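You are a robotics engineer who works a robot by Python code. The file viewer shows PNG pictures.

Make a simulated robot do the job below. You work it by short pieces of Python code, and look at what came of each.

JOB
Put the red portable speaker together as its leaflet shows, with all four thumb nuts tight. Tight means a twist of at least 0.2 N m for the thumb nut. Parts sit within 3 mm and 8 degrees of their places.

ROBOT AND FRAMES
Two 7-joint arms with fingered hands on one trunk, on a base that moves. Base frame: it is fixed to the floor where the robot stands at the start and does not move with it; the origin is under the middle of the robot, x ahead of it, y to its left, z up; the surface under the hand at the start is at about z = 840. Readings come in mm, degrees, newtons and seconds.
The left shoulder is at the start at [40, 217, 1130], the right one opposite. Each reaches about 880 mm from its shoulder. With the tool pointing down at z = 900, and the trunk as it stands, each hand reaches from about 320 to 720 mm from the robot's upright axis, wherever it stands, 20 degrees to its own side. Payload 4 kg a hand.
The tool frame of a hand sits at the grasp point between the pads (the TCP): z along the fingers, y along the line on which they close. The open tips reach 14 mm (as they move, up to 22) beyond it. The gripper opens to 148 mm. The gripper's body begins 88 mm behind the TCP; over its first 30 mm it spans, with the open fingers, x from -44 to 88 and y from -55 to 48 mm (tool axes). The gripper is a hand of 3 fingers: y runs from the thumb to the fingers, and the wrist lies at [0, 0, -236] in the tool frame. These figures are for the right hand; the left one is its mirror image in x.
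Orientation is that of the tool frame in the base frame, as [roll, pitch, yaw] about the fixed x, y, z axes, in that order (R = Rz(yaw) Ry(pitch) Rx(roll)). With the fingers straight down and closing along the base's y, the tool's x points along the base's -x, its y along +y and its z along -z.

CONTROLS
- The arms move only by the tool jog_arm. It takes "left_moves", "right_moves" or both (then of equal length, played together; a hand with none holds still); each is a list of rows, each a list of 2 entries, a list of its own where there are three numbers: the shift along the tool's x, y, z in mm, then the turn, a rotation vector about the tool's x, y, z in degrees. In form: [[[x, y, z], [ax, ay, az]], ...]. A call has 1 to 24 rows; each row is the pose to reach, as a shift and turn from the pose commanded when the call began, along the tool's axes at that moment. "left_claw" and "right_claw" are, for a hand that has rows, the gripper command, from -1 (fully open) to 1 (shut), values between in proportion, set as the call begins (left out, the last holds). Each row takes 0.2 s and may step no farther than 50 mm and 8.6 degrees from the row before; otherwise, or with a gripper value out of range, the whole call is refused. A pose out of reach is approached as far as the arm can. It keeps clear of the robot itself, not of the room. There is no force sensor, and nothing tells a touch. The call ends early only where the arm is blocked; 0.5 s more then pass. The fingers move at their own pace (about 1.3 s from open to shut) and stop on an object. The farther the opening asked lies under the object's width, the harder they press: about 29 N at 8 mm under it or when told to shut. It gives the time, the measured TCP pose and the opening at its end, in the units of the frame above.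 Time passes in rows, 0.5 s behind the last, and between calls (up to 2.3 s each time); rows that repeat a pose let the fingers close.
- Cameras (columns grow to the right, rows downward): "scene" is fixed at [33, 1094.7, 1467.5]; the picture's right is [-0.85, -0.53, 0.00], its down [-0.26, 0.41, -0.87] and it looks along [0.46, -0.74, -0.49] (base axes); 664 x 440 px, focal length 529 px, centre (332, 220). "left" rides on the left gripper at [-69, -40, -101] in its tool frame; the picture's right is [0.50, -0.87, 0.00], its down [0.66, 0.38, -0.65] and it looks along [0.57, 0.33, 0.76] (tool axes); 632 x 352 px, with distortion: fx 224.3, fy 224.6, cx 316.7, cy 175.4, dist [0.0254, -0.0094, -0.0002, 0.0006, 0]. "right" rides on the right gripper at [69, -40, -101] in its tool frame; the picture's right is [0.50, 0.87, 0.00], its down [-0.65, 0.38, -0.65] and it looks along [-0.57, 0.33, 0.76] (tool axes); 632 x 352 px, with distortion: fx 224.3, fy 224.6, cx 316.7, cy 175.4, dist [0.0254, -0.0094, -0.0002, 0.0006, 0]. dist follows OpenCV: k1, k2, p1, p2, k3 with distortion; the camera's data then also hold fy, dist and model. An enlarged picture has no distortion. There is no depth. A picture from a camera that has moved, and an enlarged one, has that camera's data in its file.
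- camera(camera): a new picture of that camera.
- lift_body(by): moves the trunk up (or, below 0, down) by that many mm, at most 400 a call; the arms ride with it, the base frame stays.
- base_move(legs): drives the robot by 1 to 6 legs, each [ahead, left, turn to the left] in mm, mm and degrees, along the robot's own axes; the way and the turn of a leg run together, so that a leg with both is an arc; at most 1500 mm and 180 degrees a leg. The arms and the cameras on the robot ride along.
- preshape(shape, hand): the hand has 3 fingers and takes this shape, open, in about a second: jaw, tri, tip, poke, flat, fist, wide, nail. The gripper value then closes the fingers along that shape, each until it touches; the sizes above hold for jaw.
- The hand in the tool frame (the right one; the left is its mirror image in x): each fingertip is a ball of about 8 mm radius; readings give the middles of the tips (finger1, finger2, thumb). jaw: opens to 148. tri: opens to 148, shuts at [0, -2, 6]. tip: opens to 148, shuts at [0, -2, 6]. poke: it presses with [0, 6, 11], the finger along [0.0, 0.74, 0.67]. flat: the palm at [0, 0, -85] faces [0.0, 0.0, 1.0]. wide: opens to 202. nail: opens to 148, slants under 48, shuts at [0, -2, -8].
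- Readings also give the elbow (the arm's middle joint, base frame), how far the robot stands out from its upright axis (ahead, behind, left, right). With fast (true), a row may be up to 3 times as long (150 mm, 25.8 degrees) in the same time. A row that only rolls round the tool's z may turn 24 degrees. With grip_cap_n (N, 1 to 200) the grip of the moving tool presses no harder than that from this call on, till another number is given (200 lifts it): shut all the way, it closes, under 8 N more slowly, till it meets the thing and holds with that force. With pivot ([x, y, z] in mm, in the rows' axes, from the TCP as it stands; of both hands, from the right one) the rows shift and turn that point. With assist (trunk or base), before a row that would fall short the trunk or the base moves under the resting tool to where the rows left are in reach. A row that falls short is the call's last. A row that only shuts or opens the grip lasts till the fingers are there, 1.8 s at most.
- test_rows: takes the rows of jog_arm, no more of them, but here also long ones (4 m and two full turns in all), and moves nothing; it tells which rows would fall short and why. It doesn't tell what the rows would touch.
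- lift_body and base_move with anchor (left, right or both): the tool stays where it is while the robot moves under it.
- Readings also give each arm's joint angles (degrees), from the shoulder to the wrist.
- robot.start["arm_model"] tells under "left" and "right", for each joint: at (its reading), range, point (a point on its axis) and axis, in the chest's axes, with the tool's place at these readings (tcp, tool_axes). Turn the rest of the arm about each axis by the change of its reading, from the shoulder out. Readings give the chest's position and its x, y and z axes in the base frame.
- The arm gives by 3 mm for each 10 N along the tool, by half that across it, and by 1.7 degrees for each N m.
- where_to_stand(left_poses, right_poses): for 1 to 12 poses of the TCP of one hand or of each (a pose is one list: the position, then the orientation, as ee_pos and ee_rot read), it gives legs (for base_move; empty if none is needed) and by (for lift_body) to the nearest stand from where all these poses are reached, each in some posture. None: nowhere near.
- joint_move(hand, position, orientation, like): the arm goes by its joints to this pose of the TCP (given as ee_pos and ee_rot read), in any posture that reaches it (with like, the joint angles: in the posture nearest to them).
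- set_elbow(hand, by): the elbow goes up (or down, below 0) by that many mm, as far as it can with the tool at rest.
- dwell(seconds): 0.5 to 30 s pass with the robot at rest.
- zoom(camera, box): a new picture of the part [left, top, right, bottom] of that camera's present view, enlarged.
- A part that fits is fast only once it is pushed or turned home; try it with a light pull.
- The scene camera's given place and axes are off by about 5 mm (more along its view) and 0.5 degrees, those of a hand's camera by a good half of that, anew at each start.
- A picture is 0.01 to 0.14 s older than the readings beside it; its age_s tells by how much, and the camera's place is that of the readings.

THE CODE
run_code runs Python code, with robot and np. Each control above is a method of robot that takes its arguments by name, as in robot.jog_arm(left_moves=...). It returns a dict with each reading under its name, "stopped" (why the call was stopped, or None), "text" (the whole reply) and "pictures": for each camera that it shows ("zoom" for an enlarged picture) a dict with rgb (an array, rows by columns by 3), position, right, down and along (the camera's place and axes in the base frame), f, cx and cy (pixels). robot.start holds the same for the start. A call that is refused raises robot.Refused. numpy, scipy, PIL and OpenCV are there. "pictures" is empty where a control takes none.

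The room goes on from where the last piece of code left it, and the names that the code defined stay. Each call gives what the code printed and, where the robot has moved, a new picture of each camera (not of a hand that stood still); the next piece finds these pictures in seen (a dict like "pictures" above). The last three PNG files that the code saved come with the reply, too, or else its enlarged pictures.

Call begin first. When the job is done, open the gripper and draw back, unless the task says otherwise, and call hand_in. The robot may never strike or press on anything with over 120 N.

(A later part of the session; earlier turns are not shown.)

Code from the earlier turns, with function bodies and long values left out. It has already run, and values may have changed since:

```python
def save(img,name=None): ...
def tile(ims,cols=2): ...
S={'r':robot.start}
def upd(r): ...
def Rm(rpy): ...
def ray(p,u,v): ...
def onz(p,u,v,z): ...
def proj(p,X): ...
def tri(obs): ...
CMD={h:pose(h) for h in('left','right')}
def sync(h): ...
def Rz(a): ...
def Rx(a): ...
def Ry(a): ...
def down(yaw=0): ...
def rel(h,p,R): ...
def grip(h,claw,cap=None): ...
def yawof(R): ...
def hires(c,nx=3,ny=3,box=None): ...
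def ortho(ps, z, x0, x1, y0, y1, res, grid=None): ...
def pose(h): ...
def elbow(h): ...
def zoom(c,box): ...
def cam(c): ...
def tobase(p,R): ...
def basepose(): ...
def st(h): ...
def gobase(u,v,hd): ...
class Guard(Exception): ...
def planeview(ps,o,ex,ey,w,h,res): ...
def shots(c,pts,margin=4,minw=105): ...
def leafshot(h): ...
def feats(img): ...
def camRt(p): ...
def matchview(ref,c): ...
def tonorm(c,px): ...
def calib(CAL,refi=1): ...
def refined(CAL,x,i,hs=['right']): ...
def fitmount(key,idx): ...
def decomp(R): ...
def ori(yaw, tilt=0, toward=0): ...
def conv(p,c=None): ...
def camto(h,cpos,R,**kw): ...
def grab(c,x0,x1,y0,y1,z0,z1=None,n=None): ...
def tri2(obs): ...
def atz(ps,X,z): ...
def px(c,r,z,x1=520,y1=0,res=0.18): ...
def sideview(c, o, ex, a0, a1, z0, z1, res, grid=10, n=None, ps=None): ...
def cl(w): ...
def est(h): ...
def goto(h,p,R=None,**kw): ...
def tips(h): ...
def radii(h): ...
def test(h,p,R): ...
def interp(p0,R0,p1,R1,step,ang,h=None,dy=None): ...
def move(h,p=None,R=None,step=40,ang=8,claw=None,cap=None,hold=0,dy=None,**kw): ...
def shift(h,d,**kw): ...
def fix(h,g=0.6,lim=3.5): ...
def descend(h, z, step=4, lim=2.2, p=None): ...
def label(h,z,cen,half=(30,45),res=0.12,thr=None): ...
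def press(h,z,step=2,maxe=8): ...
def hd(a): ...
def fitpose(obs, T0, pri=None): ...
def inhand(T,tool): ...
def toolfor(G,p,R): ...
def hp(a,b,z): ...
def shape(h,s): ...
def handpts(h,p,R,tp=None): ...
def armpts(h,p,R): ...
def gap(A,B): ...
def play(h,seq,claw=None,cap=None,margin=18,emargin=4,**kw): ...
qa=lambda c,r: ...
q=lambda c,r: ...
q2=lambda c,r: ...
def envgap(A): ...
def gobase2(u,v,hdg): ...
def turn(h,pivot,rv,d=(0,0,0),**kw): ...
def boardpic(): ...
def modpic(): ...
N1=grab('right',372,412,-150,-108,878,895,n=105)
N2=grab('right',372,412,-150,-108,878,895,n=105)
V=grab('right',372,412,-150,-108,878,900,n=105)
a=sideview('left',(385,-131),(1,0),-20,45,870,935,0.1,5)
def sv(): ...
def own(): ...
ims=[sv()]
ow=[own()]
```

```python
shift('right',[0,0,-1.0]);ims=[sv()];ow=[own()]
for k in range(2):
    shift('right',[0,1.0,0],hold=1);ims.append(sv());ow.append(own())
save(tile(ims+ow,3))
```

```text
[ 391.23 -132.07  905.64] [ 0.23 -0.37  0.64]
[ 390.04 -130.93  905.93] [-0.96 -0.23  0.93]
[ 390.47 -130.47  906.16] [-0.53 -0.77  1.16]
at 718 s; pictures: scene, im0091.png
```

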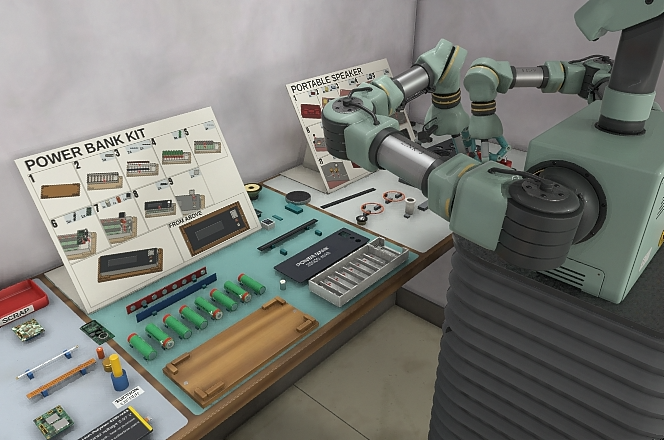

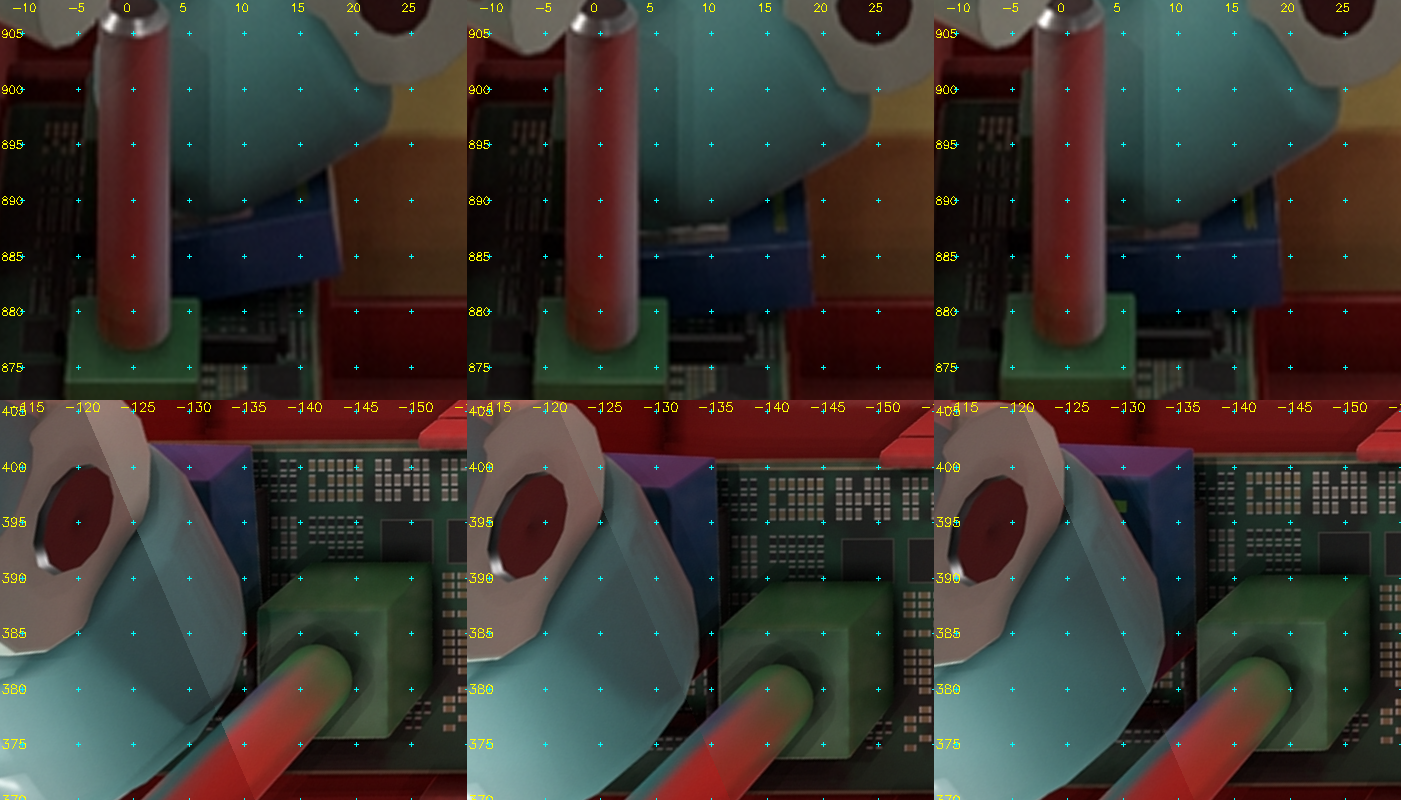

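```python
shift('right',[0,0,-1.3],hold=1);ims=[sv()];ow=[own()]
for k in range(2):
    shift('right',[0,1.0,-0.2],hold=1);ims.append(sv());ow.append(own())
save(tile(ims+ow,3))
```

```text
[ 390.68 -130.33  905.49] [-0.32 -0.63  1.79]
[ 390.36 -130.27  905.35] [-0.64 -1.57  1.85]
[ 390.51 -128.69  905.03] [-0.49 -0.99  1.73]
at 720 s; pictures: scene, im0092.png
```

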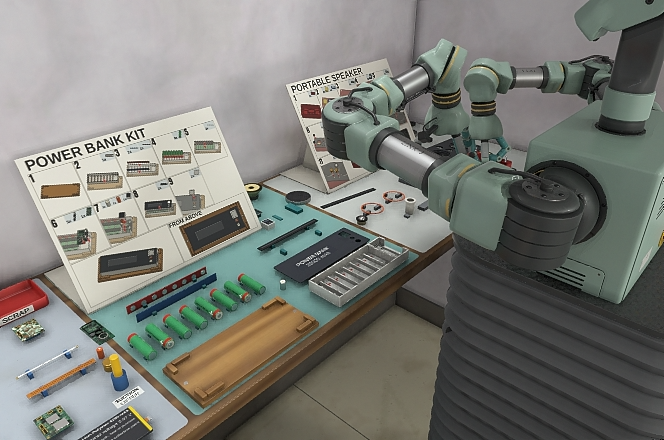

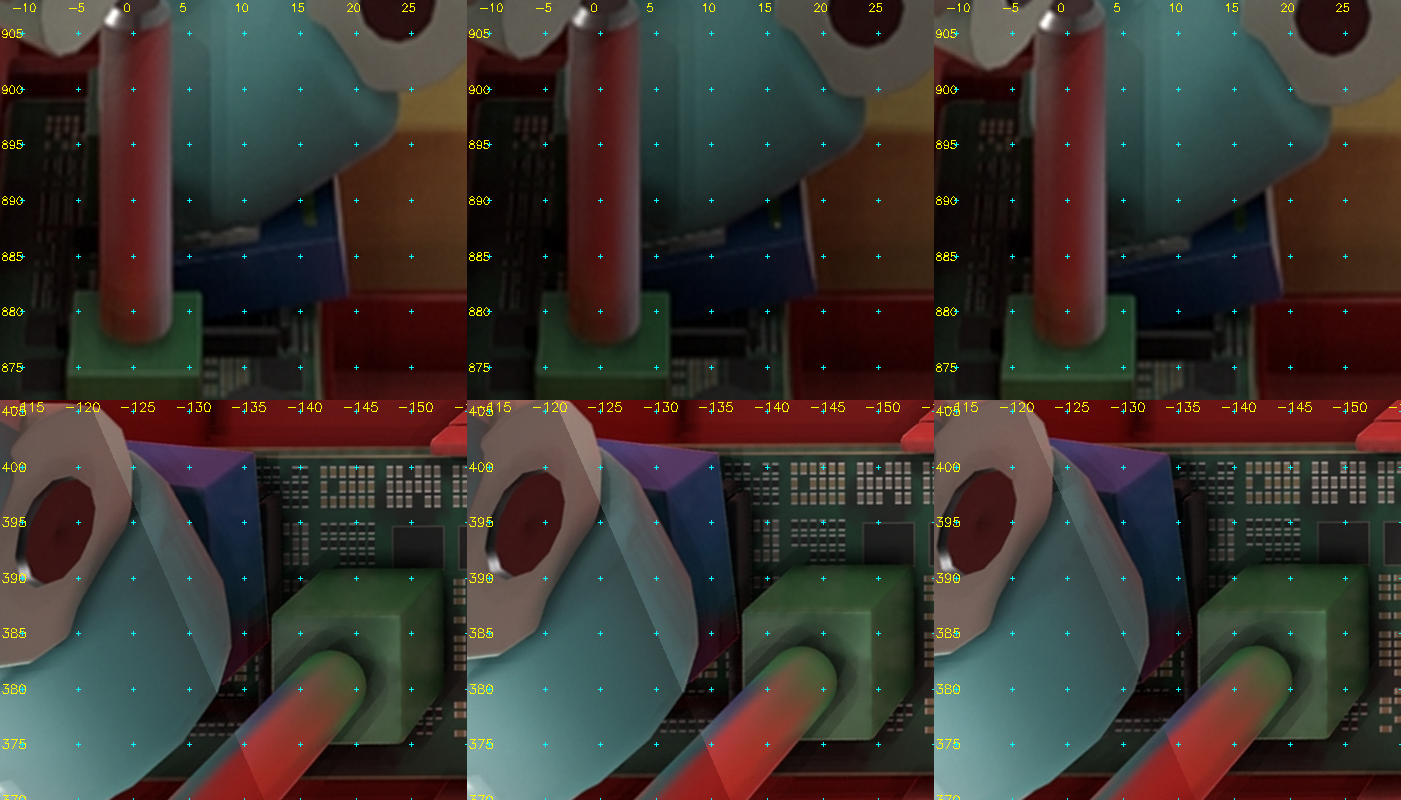

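```python
ims=[];ow=[]
for k in range(2):
    shift('right',[0,0.7,-0.4],hold=1);ims.append(sv());ow.append(own())
save(tile(ims+ow,2))
```

```text
[ 390.6  -128.64  904.97] [-0.4  -1.64  2.07]
[ 389.93 -126.41  904.61] [-1.07 -0.11  2.11]
at 721 s; pictures: scene, im0093.png
```

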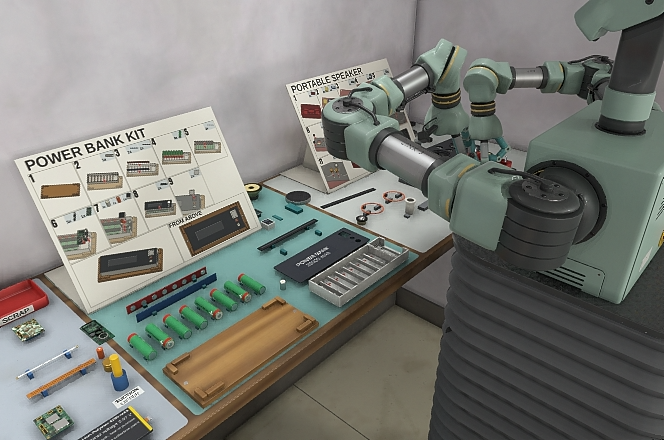

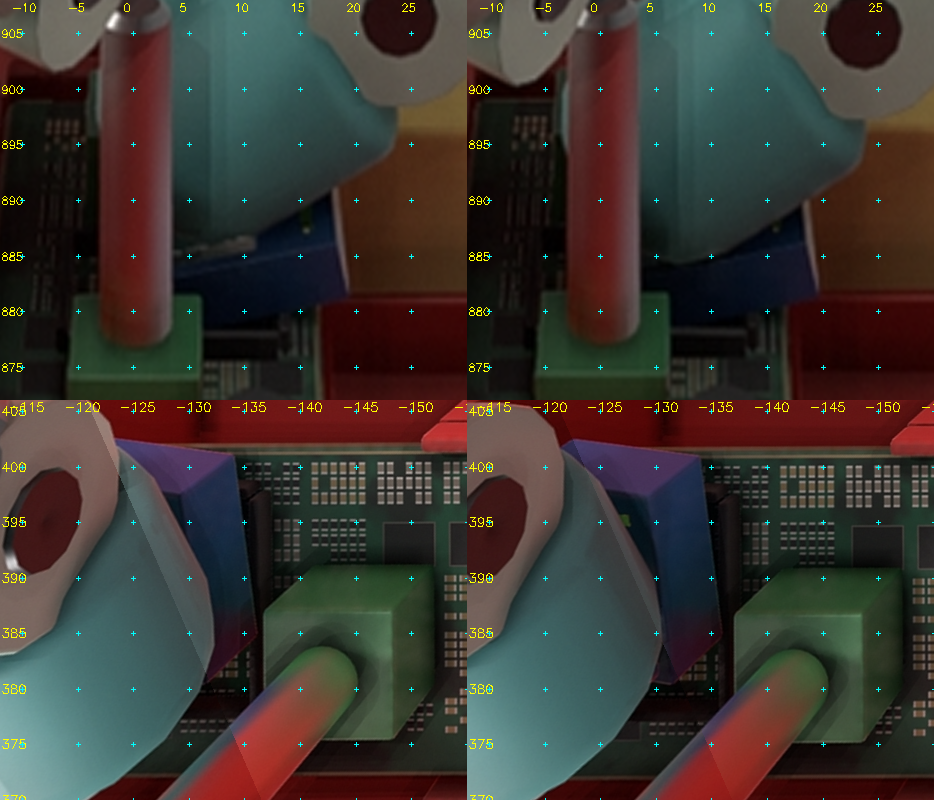

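```python
shift('right',[0,0,4],step=1);ims=[sv()];ow=[own()]
shift('right',[5,0,55],step=15)
move('left',CMD['left'][0]+[0,120,30])
def toppics(z=882):
    camto('right',[392,-129,1075],ori(90,3,0));move('right')
    N1=grab('right',372,412,-150,-108,878,895,n=105);print(N1[0]['position'])
    return ortho(N1,z,370,410,-150,-105,0.06,5)
camto('right',[400,-150,1075],ori(90,0,0));move('right')
N1=grab('right',372,412,-150,-108,878,895,n=105);print(N1[0]['position'])
a=ortho(N1,882,370,410,-150,-105,0.06,5)
camto('right',[480,-129,1060],ori(150,0,0));move('right')
N2=grab('right',372,412,-150,-108,878,895,n=105);print(N2[0]['position'])
save(tile([a,ortho(N2,882,370,410,-150,-105,0.06,5)]));save(tile(ims+ow))
```

```text
[ 391.47 -125.44  907.32] [0.47 0.86 0.82]
[ 399.74 -149.94 1075.42]
[ 478.61 -128.38 1060.05]
at 731 s; pictures: scene, right, left, im0094.png, im0095.png
```

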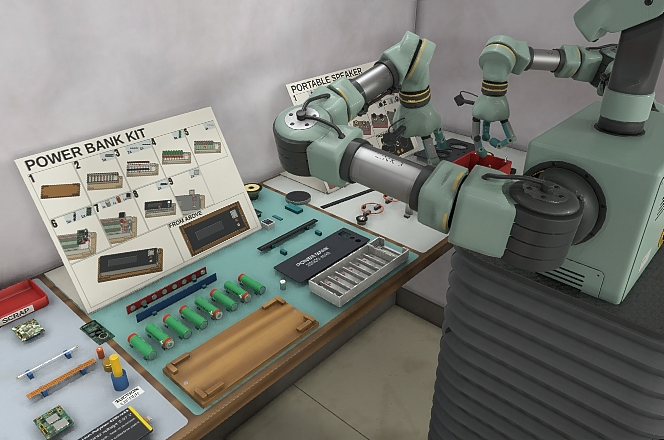

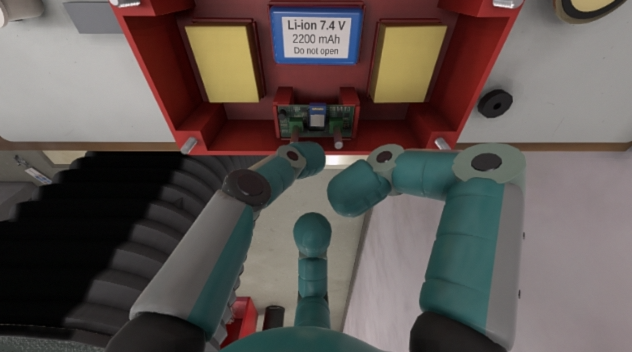

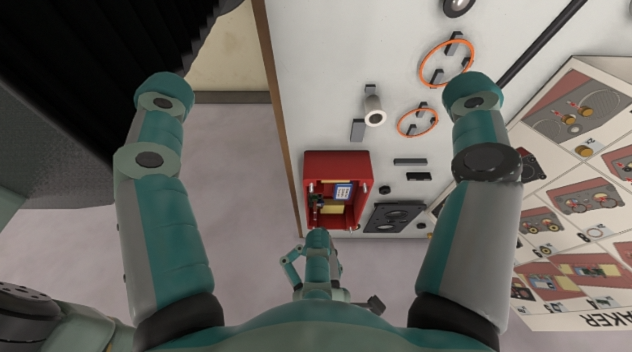

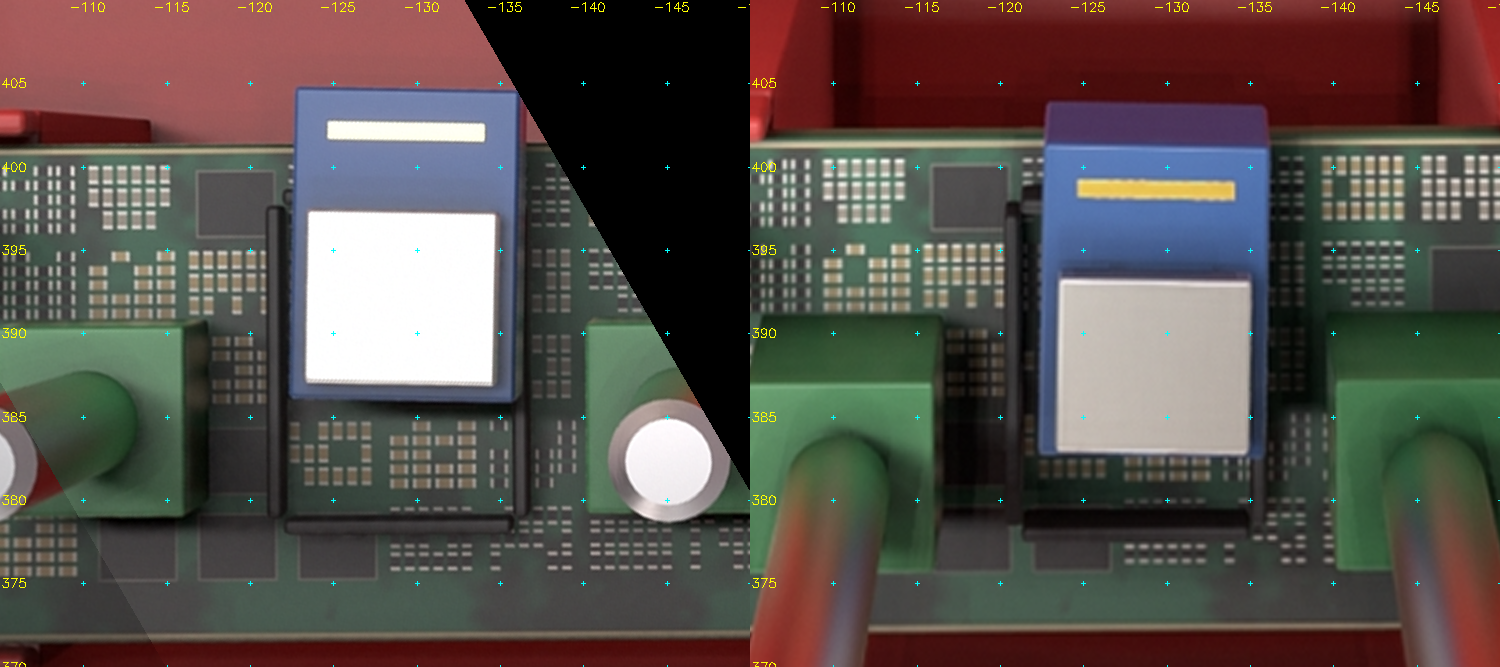

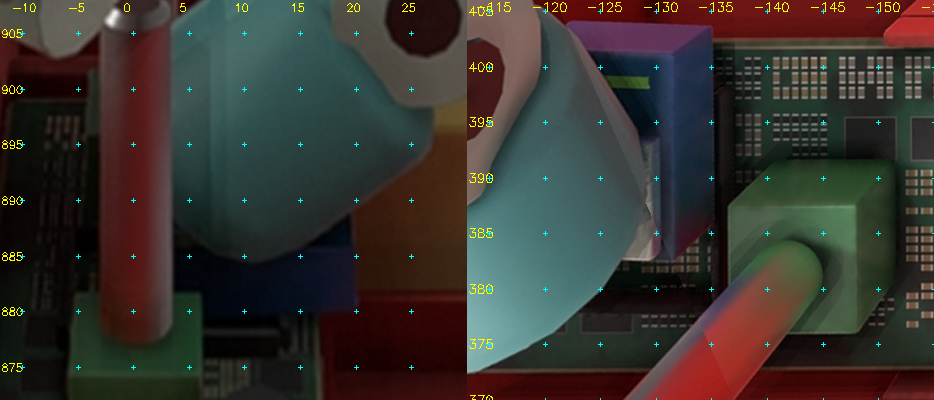

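```python
move('right',[400,-131.5,945],ori(90,10,180))
goto('right',[394.5,-131.5,920],step=12);fix('right')
camto('left',[392,175,1075],ori(120,15,-90));move('left')
move('right',[394.5,-131.5,909],step=4);ims=[sv()];ow=[own()]
move('right',[394.5,-131.5,904.5],step=1.2,hold=1);ims.append(sv());ow.append(own())
shift('right',[0,1.2,0],hold=1);ims.append(sv());ow.append(own())
save(tile(ims+ow,3))
```

```text
[ 394.67 -132.19  909.51] [ 0.17 -0.69  0.51]
[ 395.24 -132.2   904.7 ] [ 0.74 -0.7   0.2 ]
[ 395.58 -130.79  904.77] [ 1.08 -0.49  0.27]
at 740 s; pictures: scene, right, left, im0096.png
```

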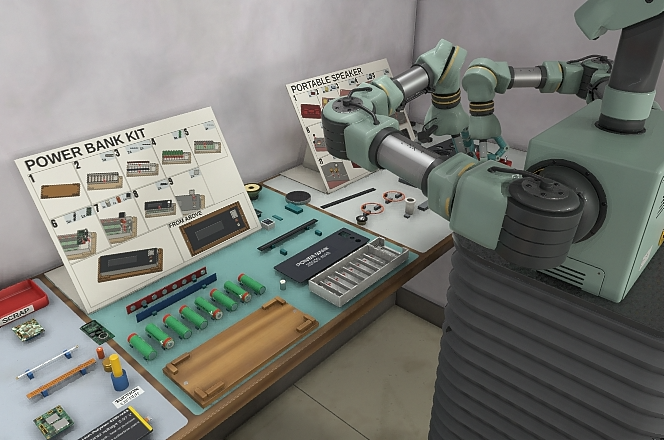

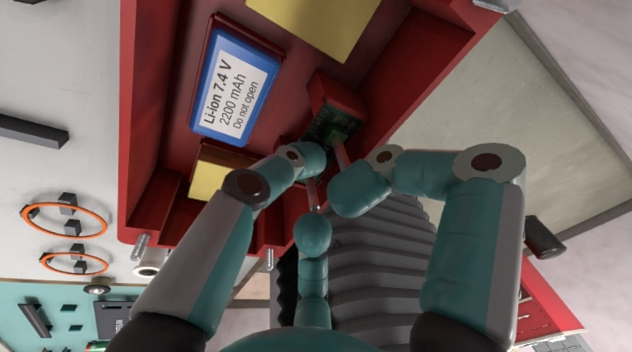

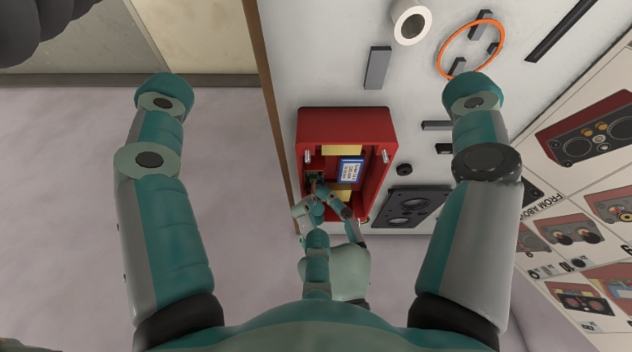

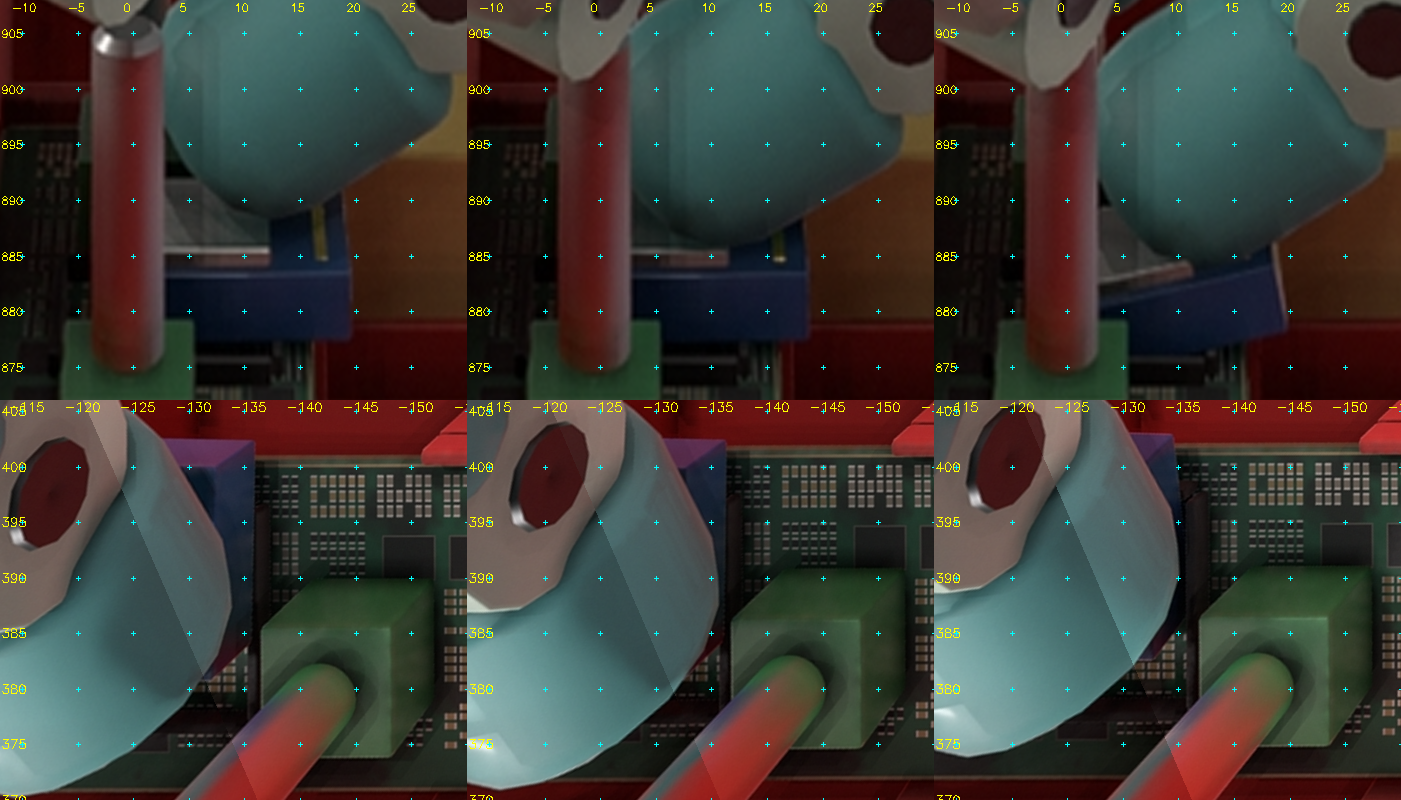

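```python
shift('right',[0,0,8],step=2)
move('right',[414,-127.8,912],step=8);ims=[sv()];ow=[own()]
move('right',[414,-127.8,897],step=4)
move('right',[409,-127.8,897],step=1.5,hold=1);ims.append(sv());ow.append(own())
move('right',[406,-127.8,897],step=1,hold=1);ims.append(sv());ow.append(own())
save(tile(ims+ow,3))
```

```text
[ 414.21 -128.99  911.05] [ 0.21 -1.19 -0.95]
[ 409.94 -127.88  897.17] [ 0.94 -0.08  0.17]
[ 406.78 -129.19  896.15] [ 0.78 -1.39 -0.85]
at 746 s; pictures: scene, right, im0097.png
```

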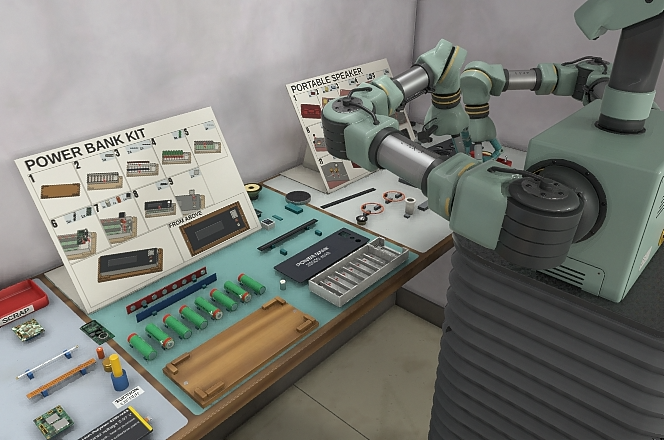

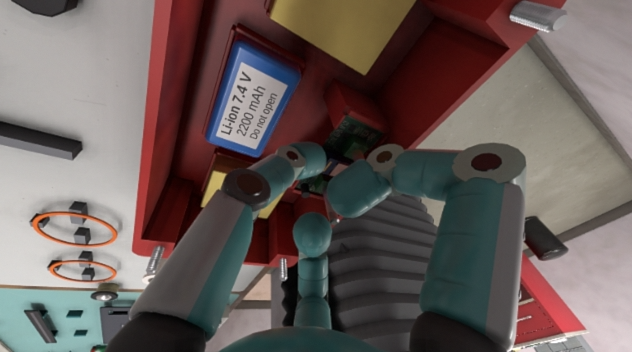

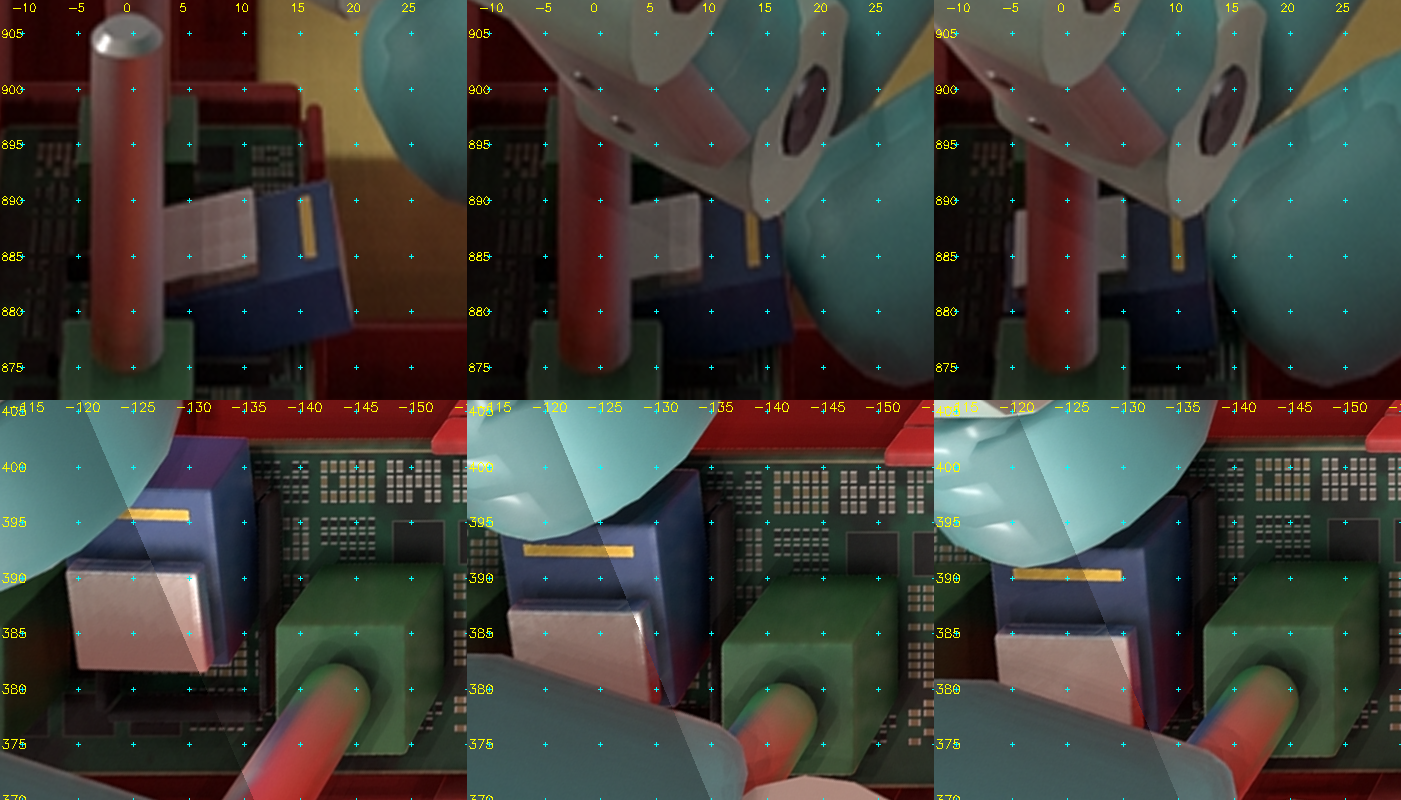

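```python
move('right',[405.2,-127.8,897],hold=1);ims=[sv()];ow=[own()]
move('right',[411,-127.8,899],step=2);ims.append(sv());ow.append(own())
move('right',[411,-127.8,945],step=12)
move('left',CMD['left'][0]+[0,120,30])
camto('right',[398,-147,1075],ori(90,0,0));move('right')
N1=grab('right',372,412,-150,-108,878,895,n=105);print(N1[0]['position'])
save(tile(ims+ow));save(ortho(N1,882,370,410,-150,-105,0.06,5))
```

```text
[ 404.87 -127.99  895.97] [-0.33 -0.19 -1.03]
[ 411.3  -127.53  898.9 ] [ 0.3   0.27 -0.1 ]
[ 398.13 -146.58 1073.37]
at 753 s; pictures: scene, right, left, im0098.png, im0099.png
```

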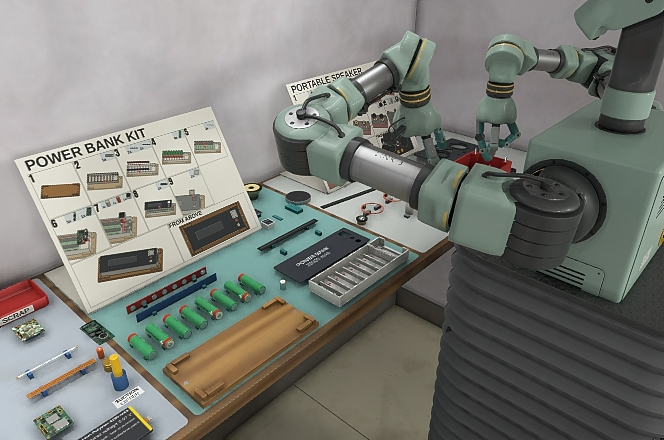

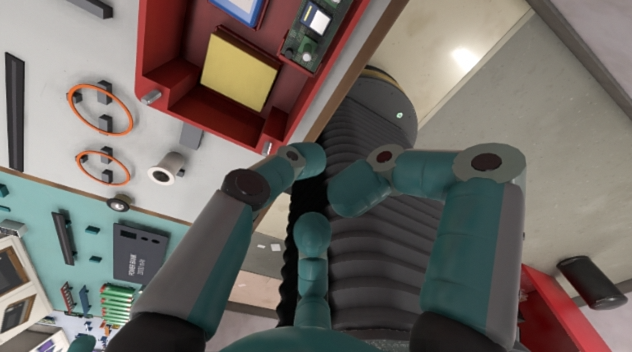

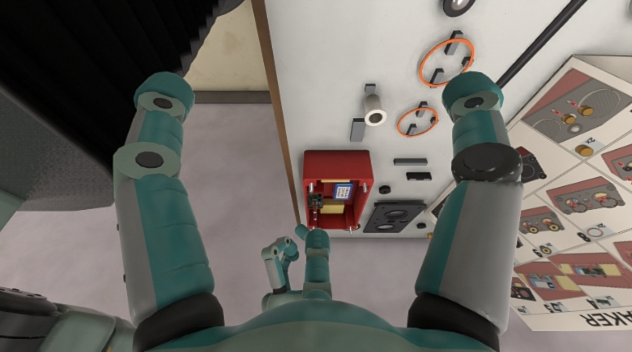

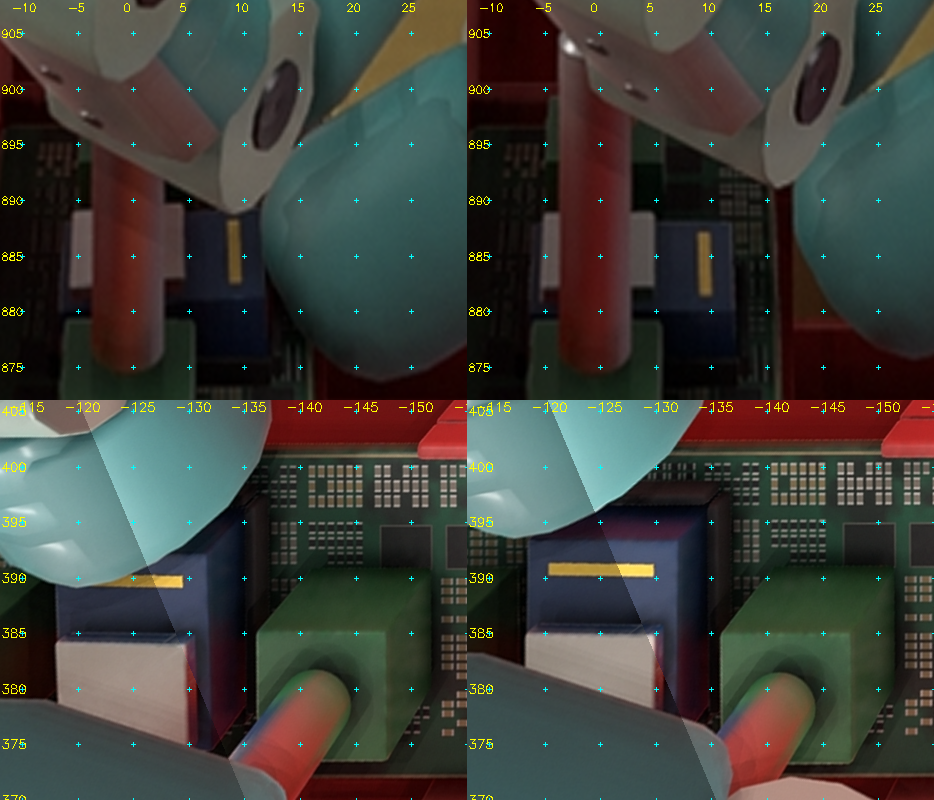

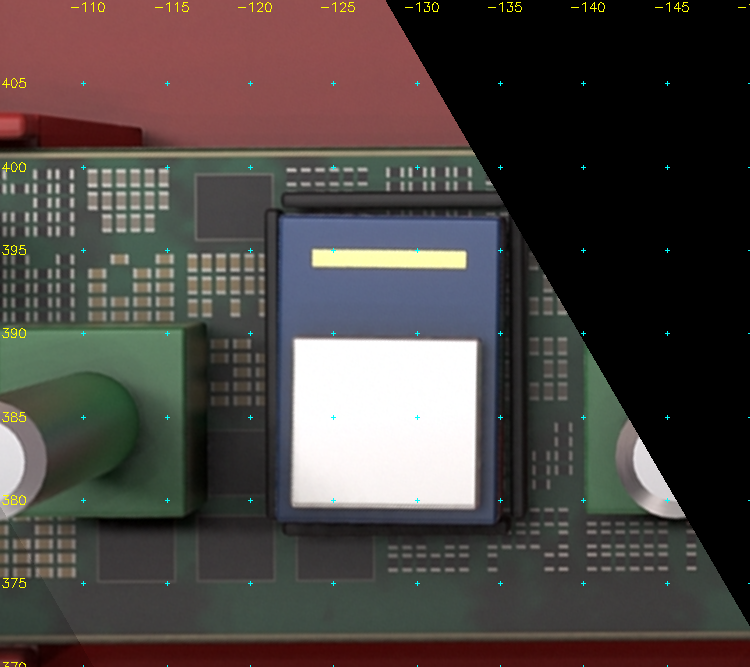

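```python
move('right',[390,-128,945],ori(90,10,180))
goto('right',[386,-128,920],step=12);fix('right')
camto('left',[392,175,1075],ori(120,15,-90));move('left')
move('right',[386,-128,908],step=4);ims=[sv()];ow=[own()]
press('right',893,step=1.5,maxe=5);ims.append(sv());ow.append(own());print(S['r']['right_fingertips'])
move('right',[386,-128,908],step=3);ims.append(sv());ow.append(own())
save(tile(ims+ow,3))
```

```text
[ 386.49 -128.08  907.61] [ 0.49 -0.08 -0.39]
press (cmd,meas,give) [(906.5, 905.9, -0.3), (905.0, 903.8, -0.8), (903.5, 903.8, 0.7), (902.0, 903.6, 2.0), (900.5, 902.6, 2.5), (899.0, 902.7, 4.1), (897.5, 902.0, 4.9), (896.0, 901.7, 6.1)] lateral [1.36 0.53]
[ 387.85 -127.55  901.72] [1.85 0.45 5.72]
[[16.2, 9.1, -33.2], [-16.1, 9.2, -31.9], [0.3, 2.7, 5.1]]
[ 387.25 -126.5   908.11] [1.25 1.5  0.11]
at 763 s; pictures: scene, right, left, im0100.png
```

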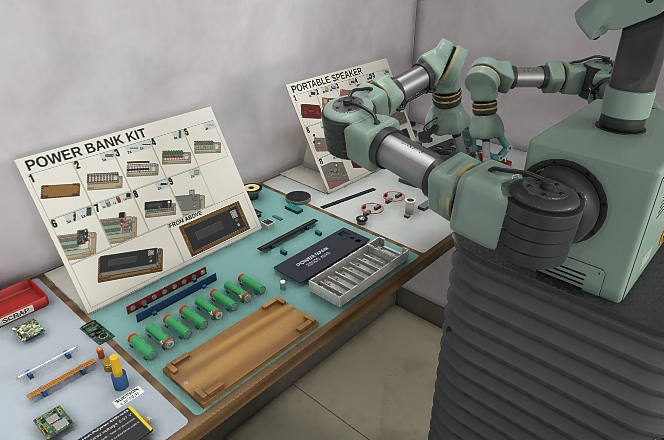

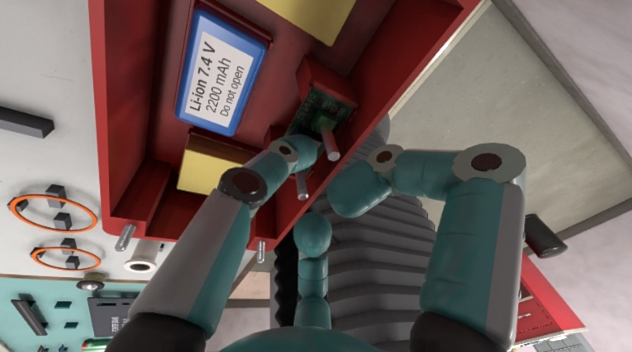

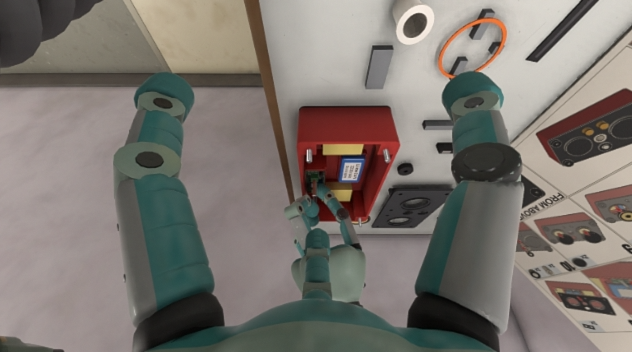

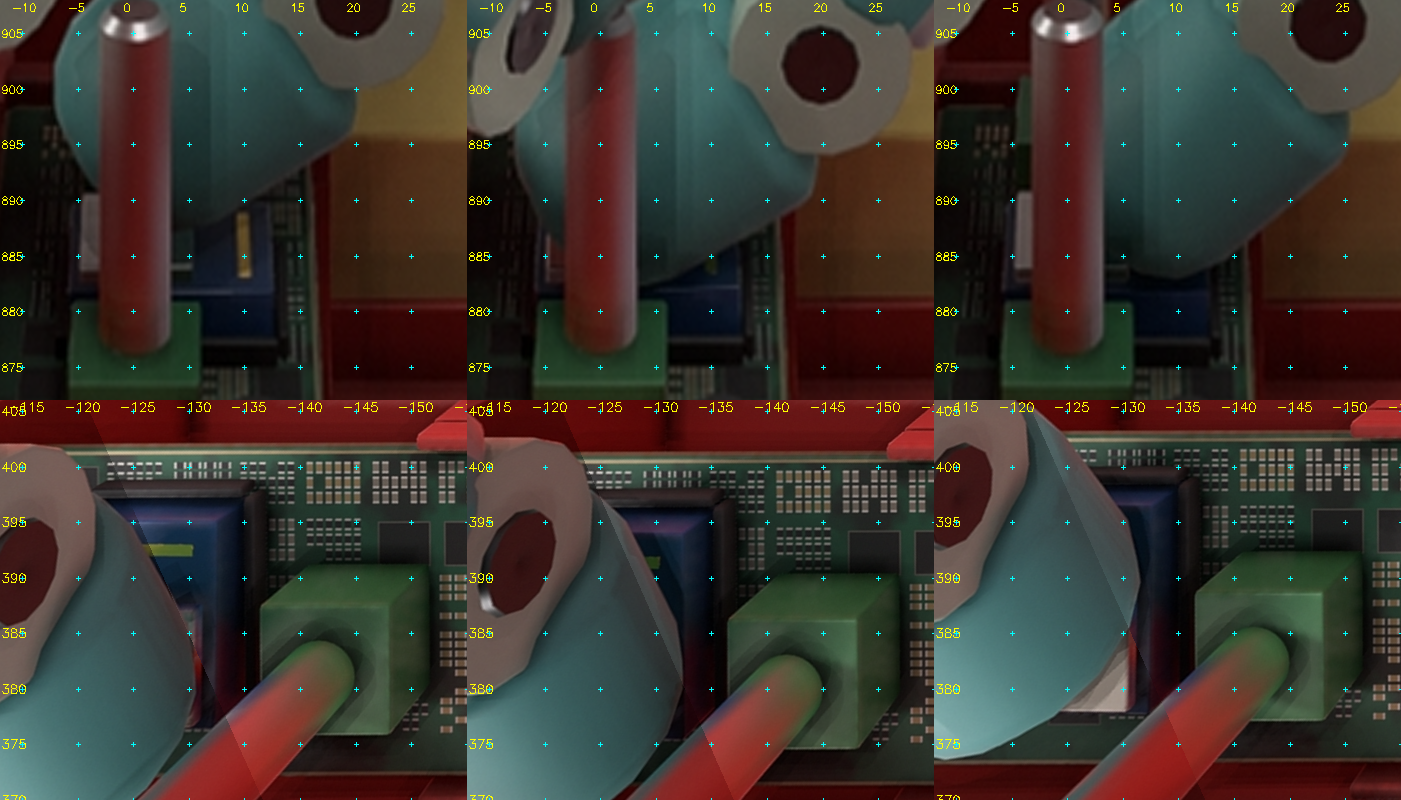

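```python
move('right',[392,-128,975],step=15)
move('left',[440,400,1080])
move('right',[470,-100,1020],down(30))
shape('right','wide')
gobase2(35,180,0)
move('right',[560,-300,1010],ori(-30,10,180),step=25);st('right')
camto('right',[590,-312,1150],ori(-30,20,180),step=25);move('right');st('right')
P1=grab('right',525,685,-440,-185,839,865,n=150);print(P1[0]['position'])
save(ortho(P1,857,510,700,-450,-180,0.18,10))
```

```text
base [ 36.6 181.7  -0.4]
left pos [ 472.8  348.9 1079.6] yaw 120.7 err [ 0.59  0.44 -0.35] [-0.01  0.12 -0.07] open 146.9 j [104.0, 45.4, -73.7, 107.7, -107.1, 120.0, 57.9] elb [ 345.  637. 1200.]
right pos [ 503.62 -153.58 1019.5 ] yaw 30.1 err [-0.15 -0.49  0.08] [0.03 0.09 0.01] open 200.6 j [103.1, 56.1, -83.7, 100.8, -128.8, 133.3, 56.9] elb [ 294. -325. 1178.]
right pos [ 560.74 -303.03 1010.3 ] yaw -30.4 err [ 0.74 -3.03  0.3 ] [-0.03  0.07 -0.01] open 200.6 j [107.0, 49.5, -98.7, 55.5, -137.4, 141.2, 70.8] elb [ 320. -297. 1194.]
TEXT: ['right hand out of reach, approached as far as the arm can: row 2 (row 2: the arm is stretched; short by 6.0 mm and 1.0 degrees)']
right pos [ 594.14 -307.6  1016.7 ] yaw -30.7 err [-39.05   7.02 -10.63] [ 0.16 -5.74  0.04] open 200.6 j [104.0, 30.3, -106.4, 13.9, -143.0, 148.3, 40.8] elb [ 393. -199. 1196.]
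Traceback (most recent call last):
  File "code18", line 11, in camto
    def camto(h,cpos,R,**kw): move(h,np.array(cpos)-R@MOUNT[h][0],R,**kw)
                              ~~~~^^^^^^^^^^^^^^^^^^^^^^^^^^^^^^^^^^^^^^^
  File "code25", line 18, in move
    return play(h,seq,claw,cap,**kw)
  File "code51", line 36, in play
    return _play(h,seq,claw,cap,**kw)
  File "code13", line 25, in play
    st(h);sync(h); raise Guard('fell short')
                   ^^^^^^^^^^^^^^^^^^^^^^^^^
Guard: fell short
at 780 s; pictures: scene, right, left
```

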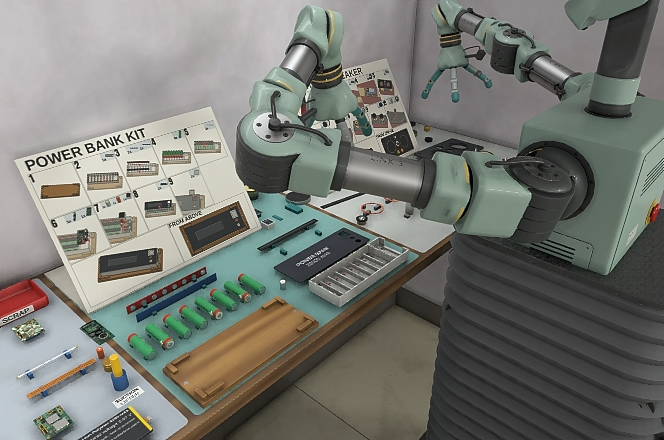

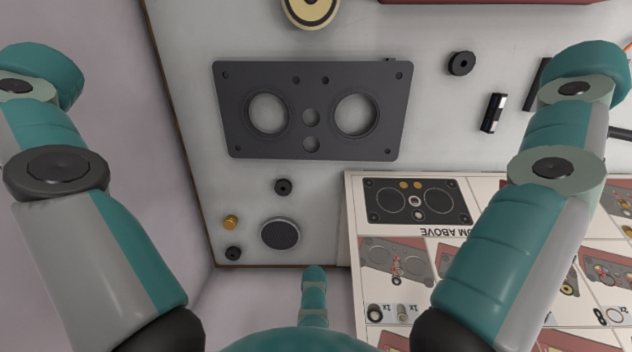

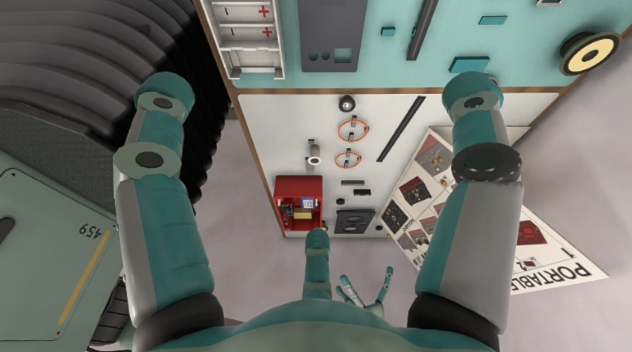

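```python
move('right',[580,-305,1010],ori(-30,12,180));move('right');CMD['right']=est('right')
P1=grab('right',525,685,-440,-185,839,865,n=150);print(P1[0]['position'])
P1c=grab('right',680,870,-500,-270,839,865,n=120)
save(ortho(P1,857,510,700,-450,-180,0.18,10))
move('right',[600,-300,990],down(60),step=25)
move('right',[615,-300,975],down(88),step=25);move('right');st('right')
P2=grab('right',525,685,-440,-185,839,865,n=150);print(P2[0]['position'])
save(ortho(P2,857,510,700,-450,-180,0.18,10))
```

```text
[ 516.56 -303.26 1125.79]
right pos [ 614.87 -300.19  975.2 ] yaw 87.6 err [-0.13 -0.19  0.2 ] [-0.01 -0.3  -0.4 ] open 200.7 j [104.4, 48.0, -101.7, 53.2, -120.5, 115.9, -32.0] elb [ 331. -290. 1187.]
[ 650.48 -374.27 1076.55]
at 786 s; pictures: scene, right, im0101.png, im0102.png
```

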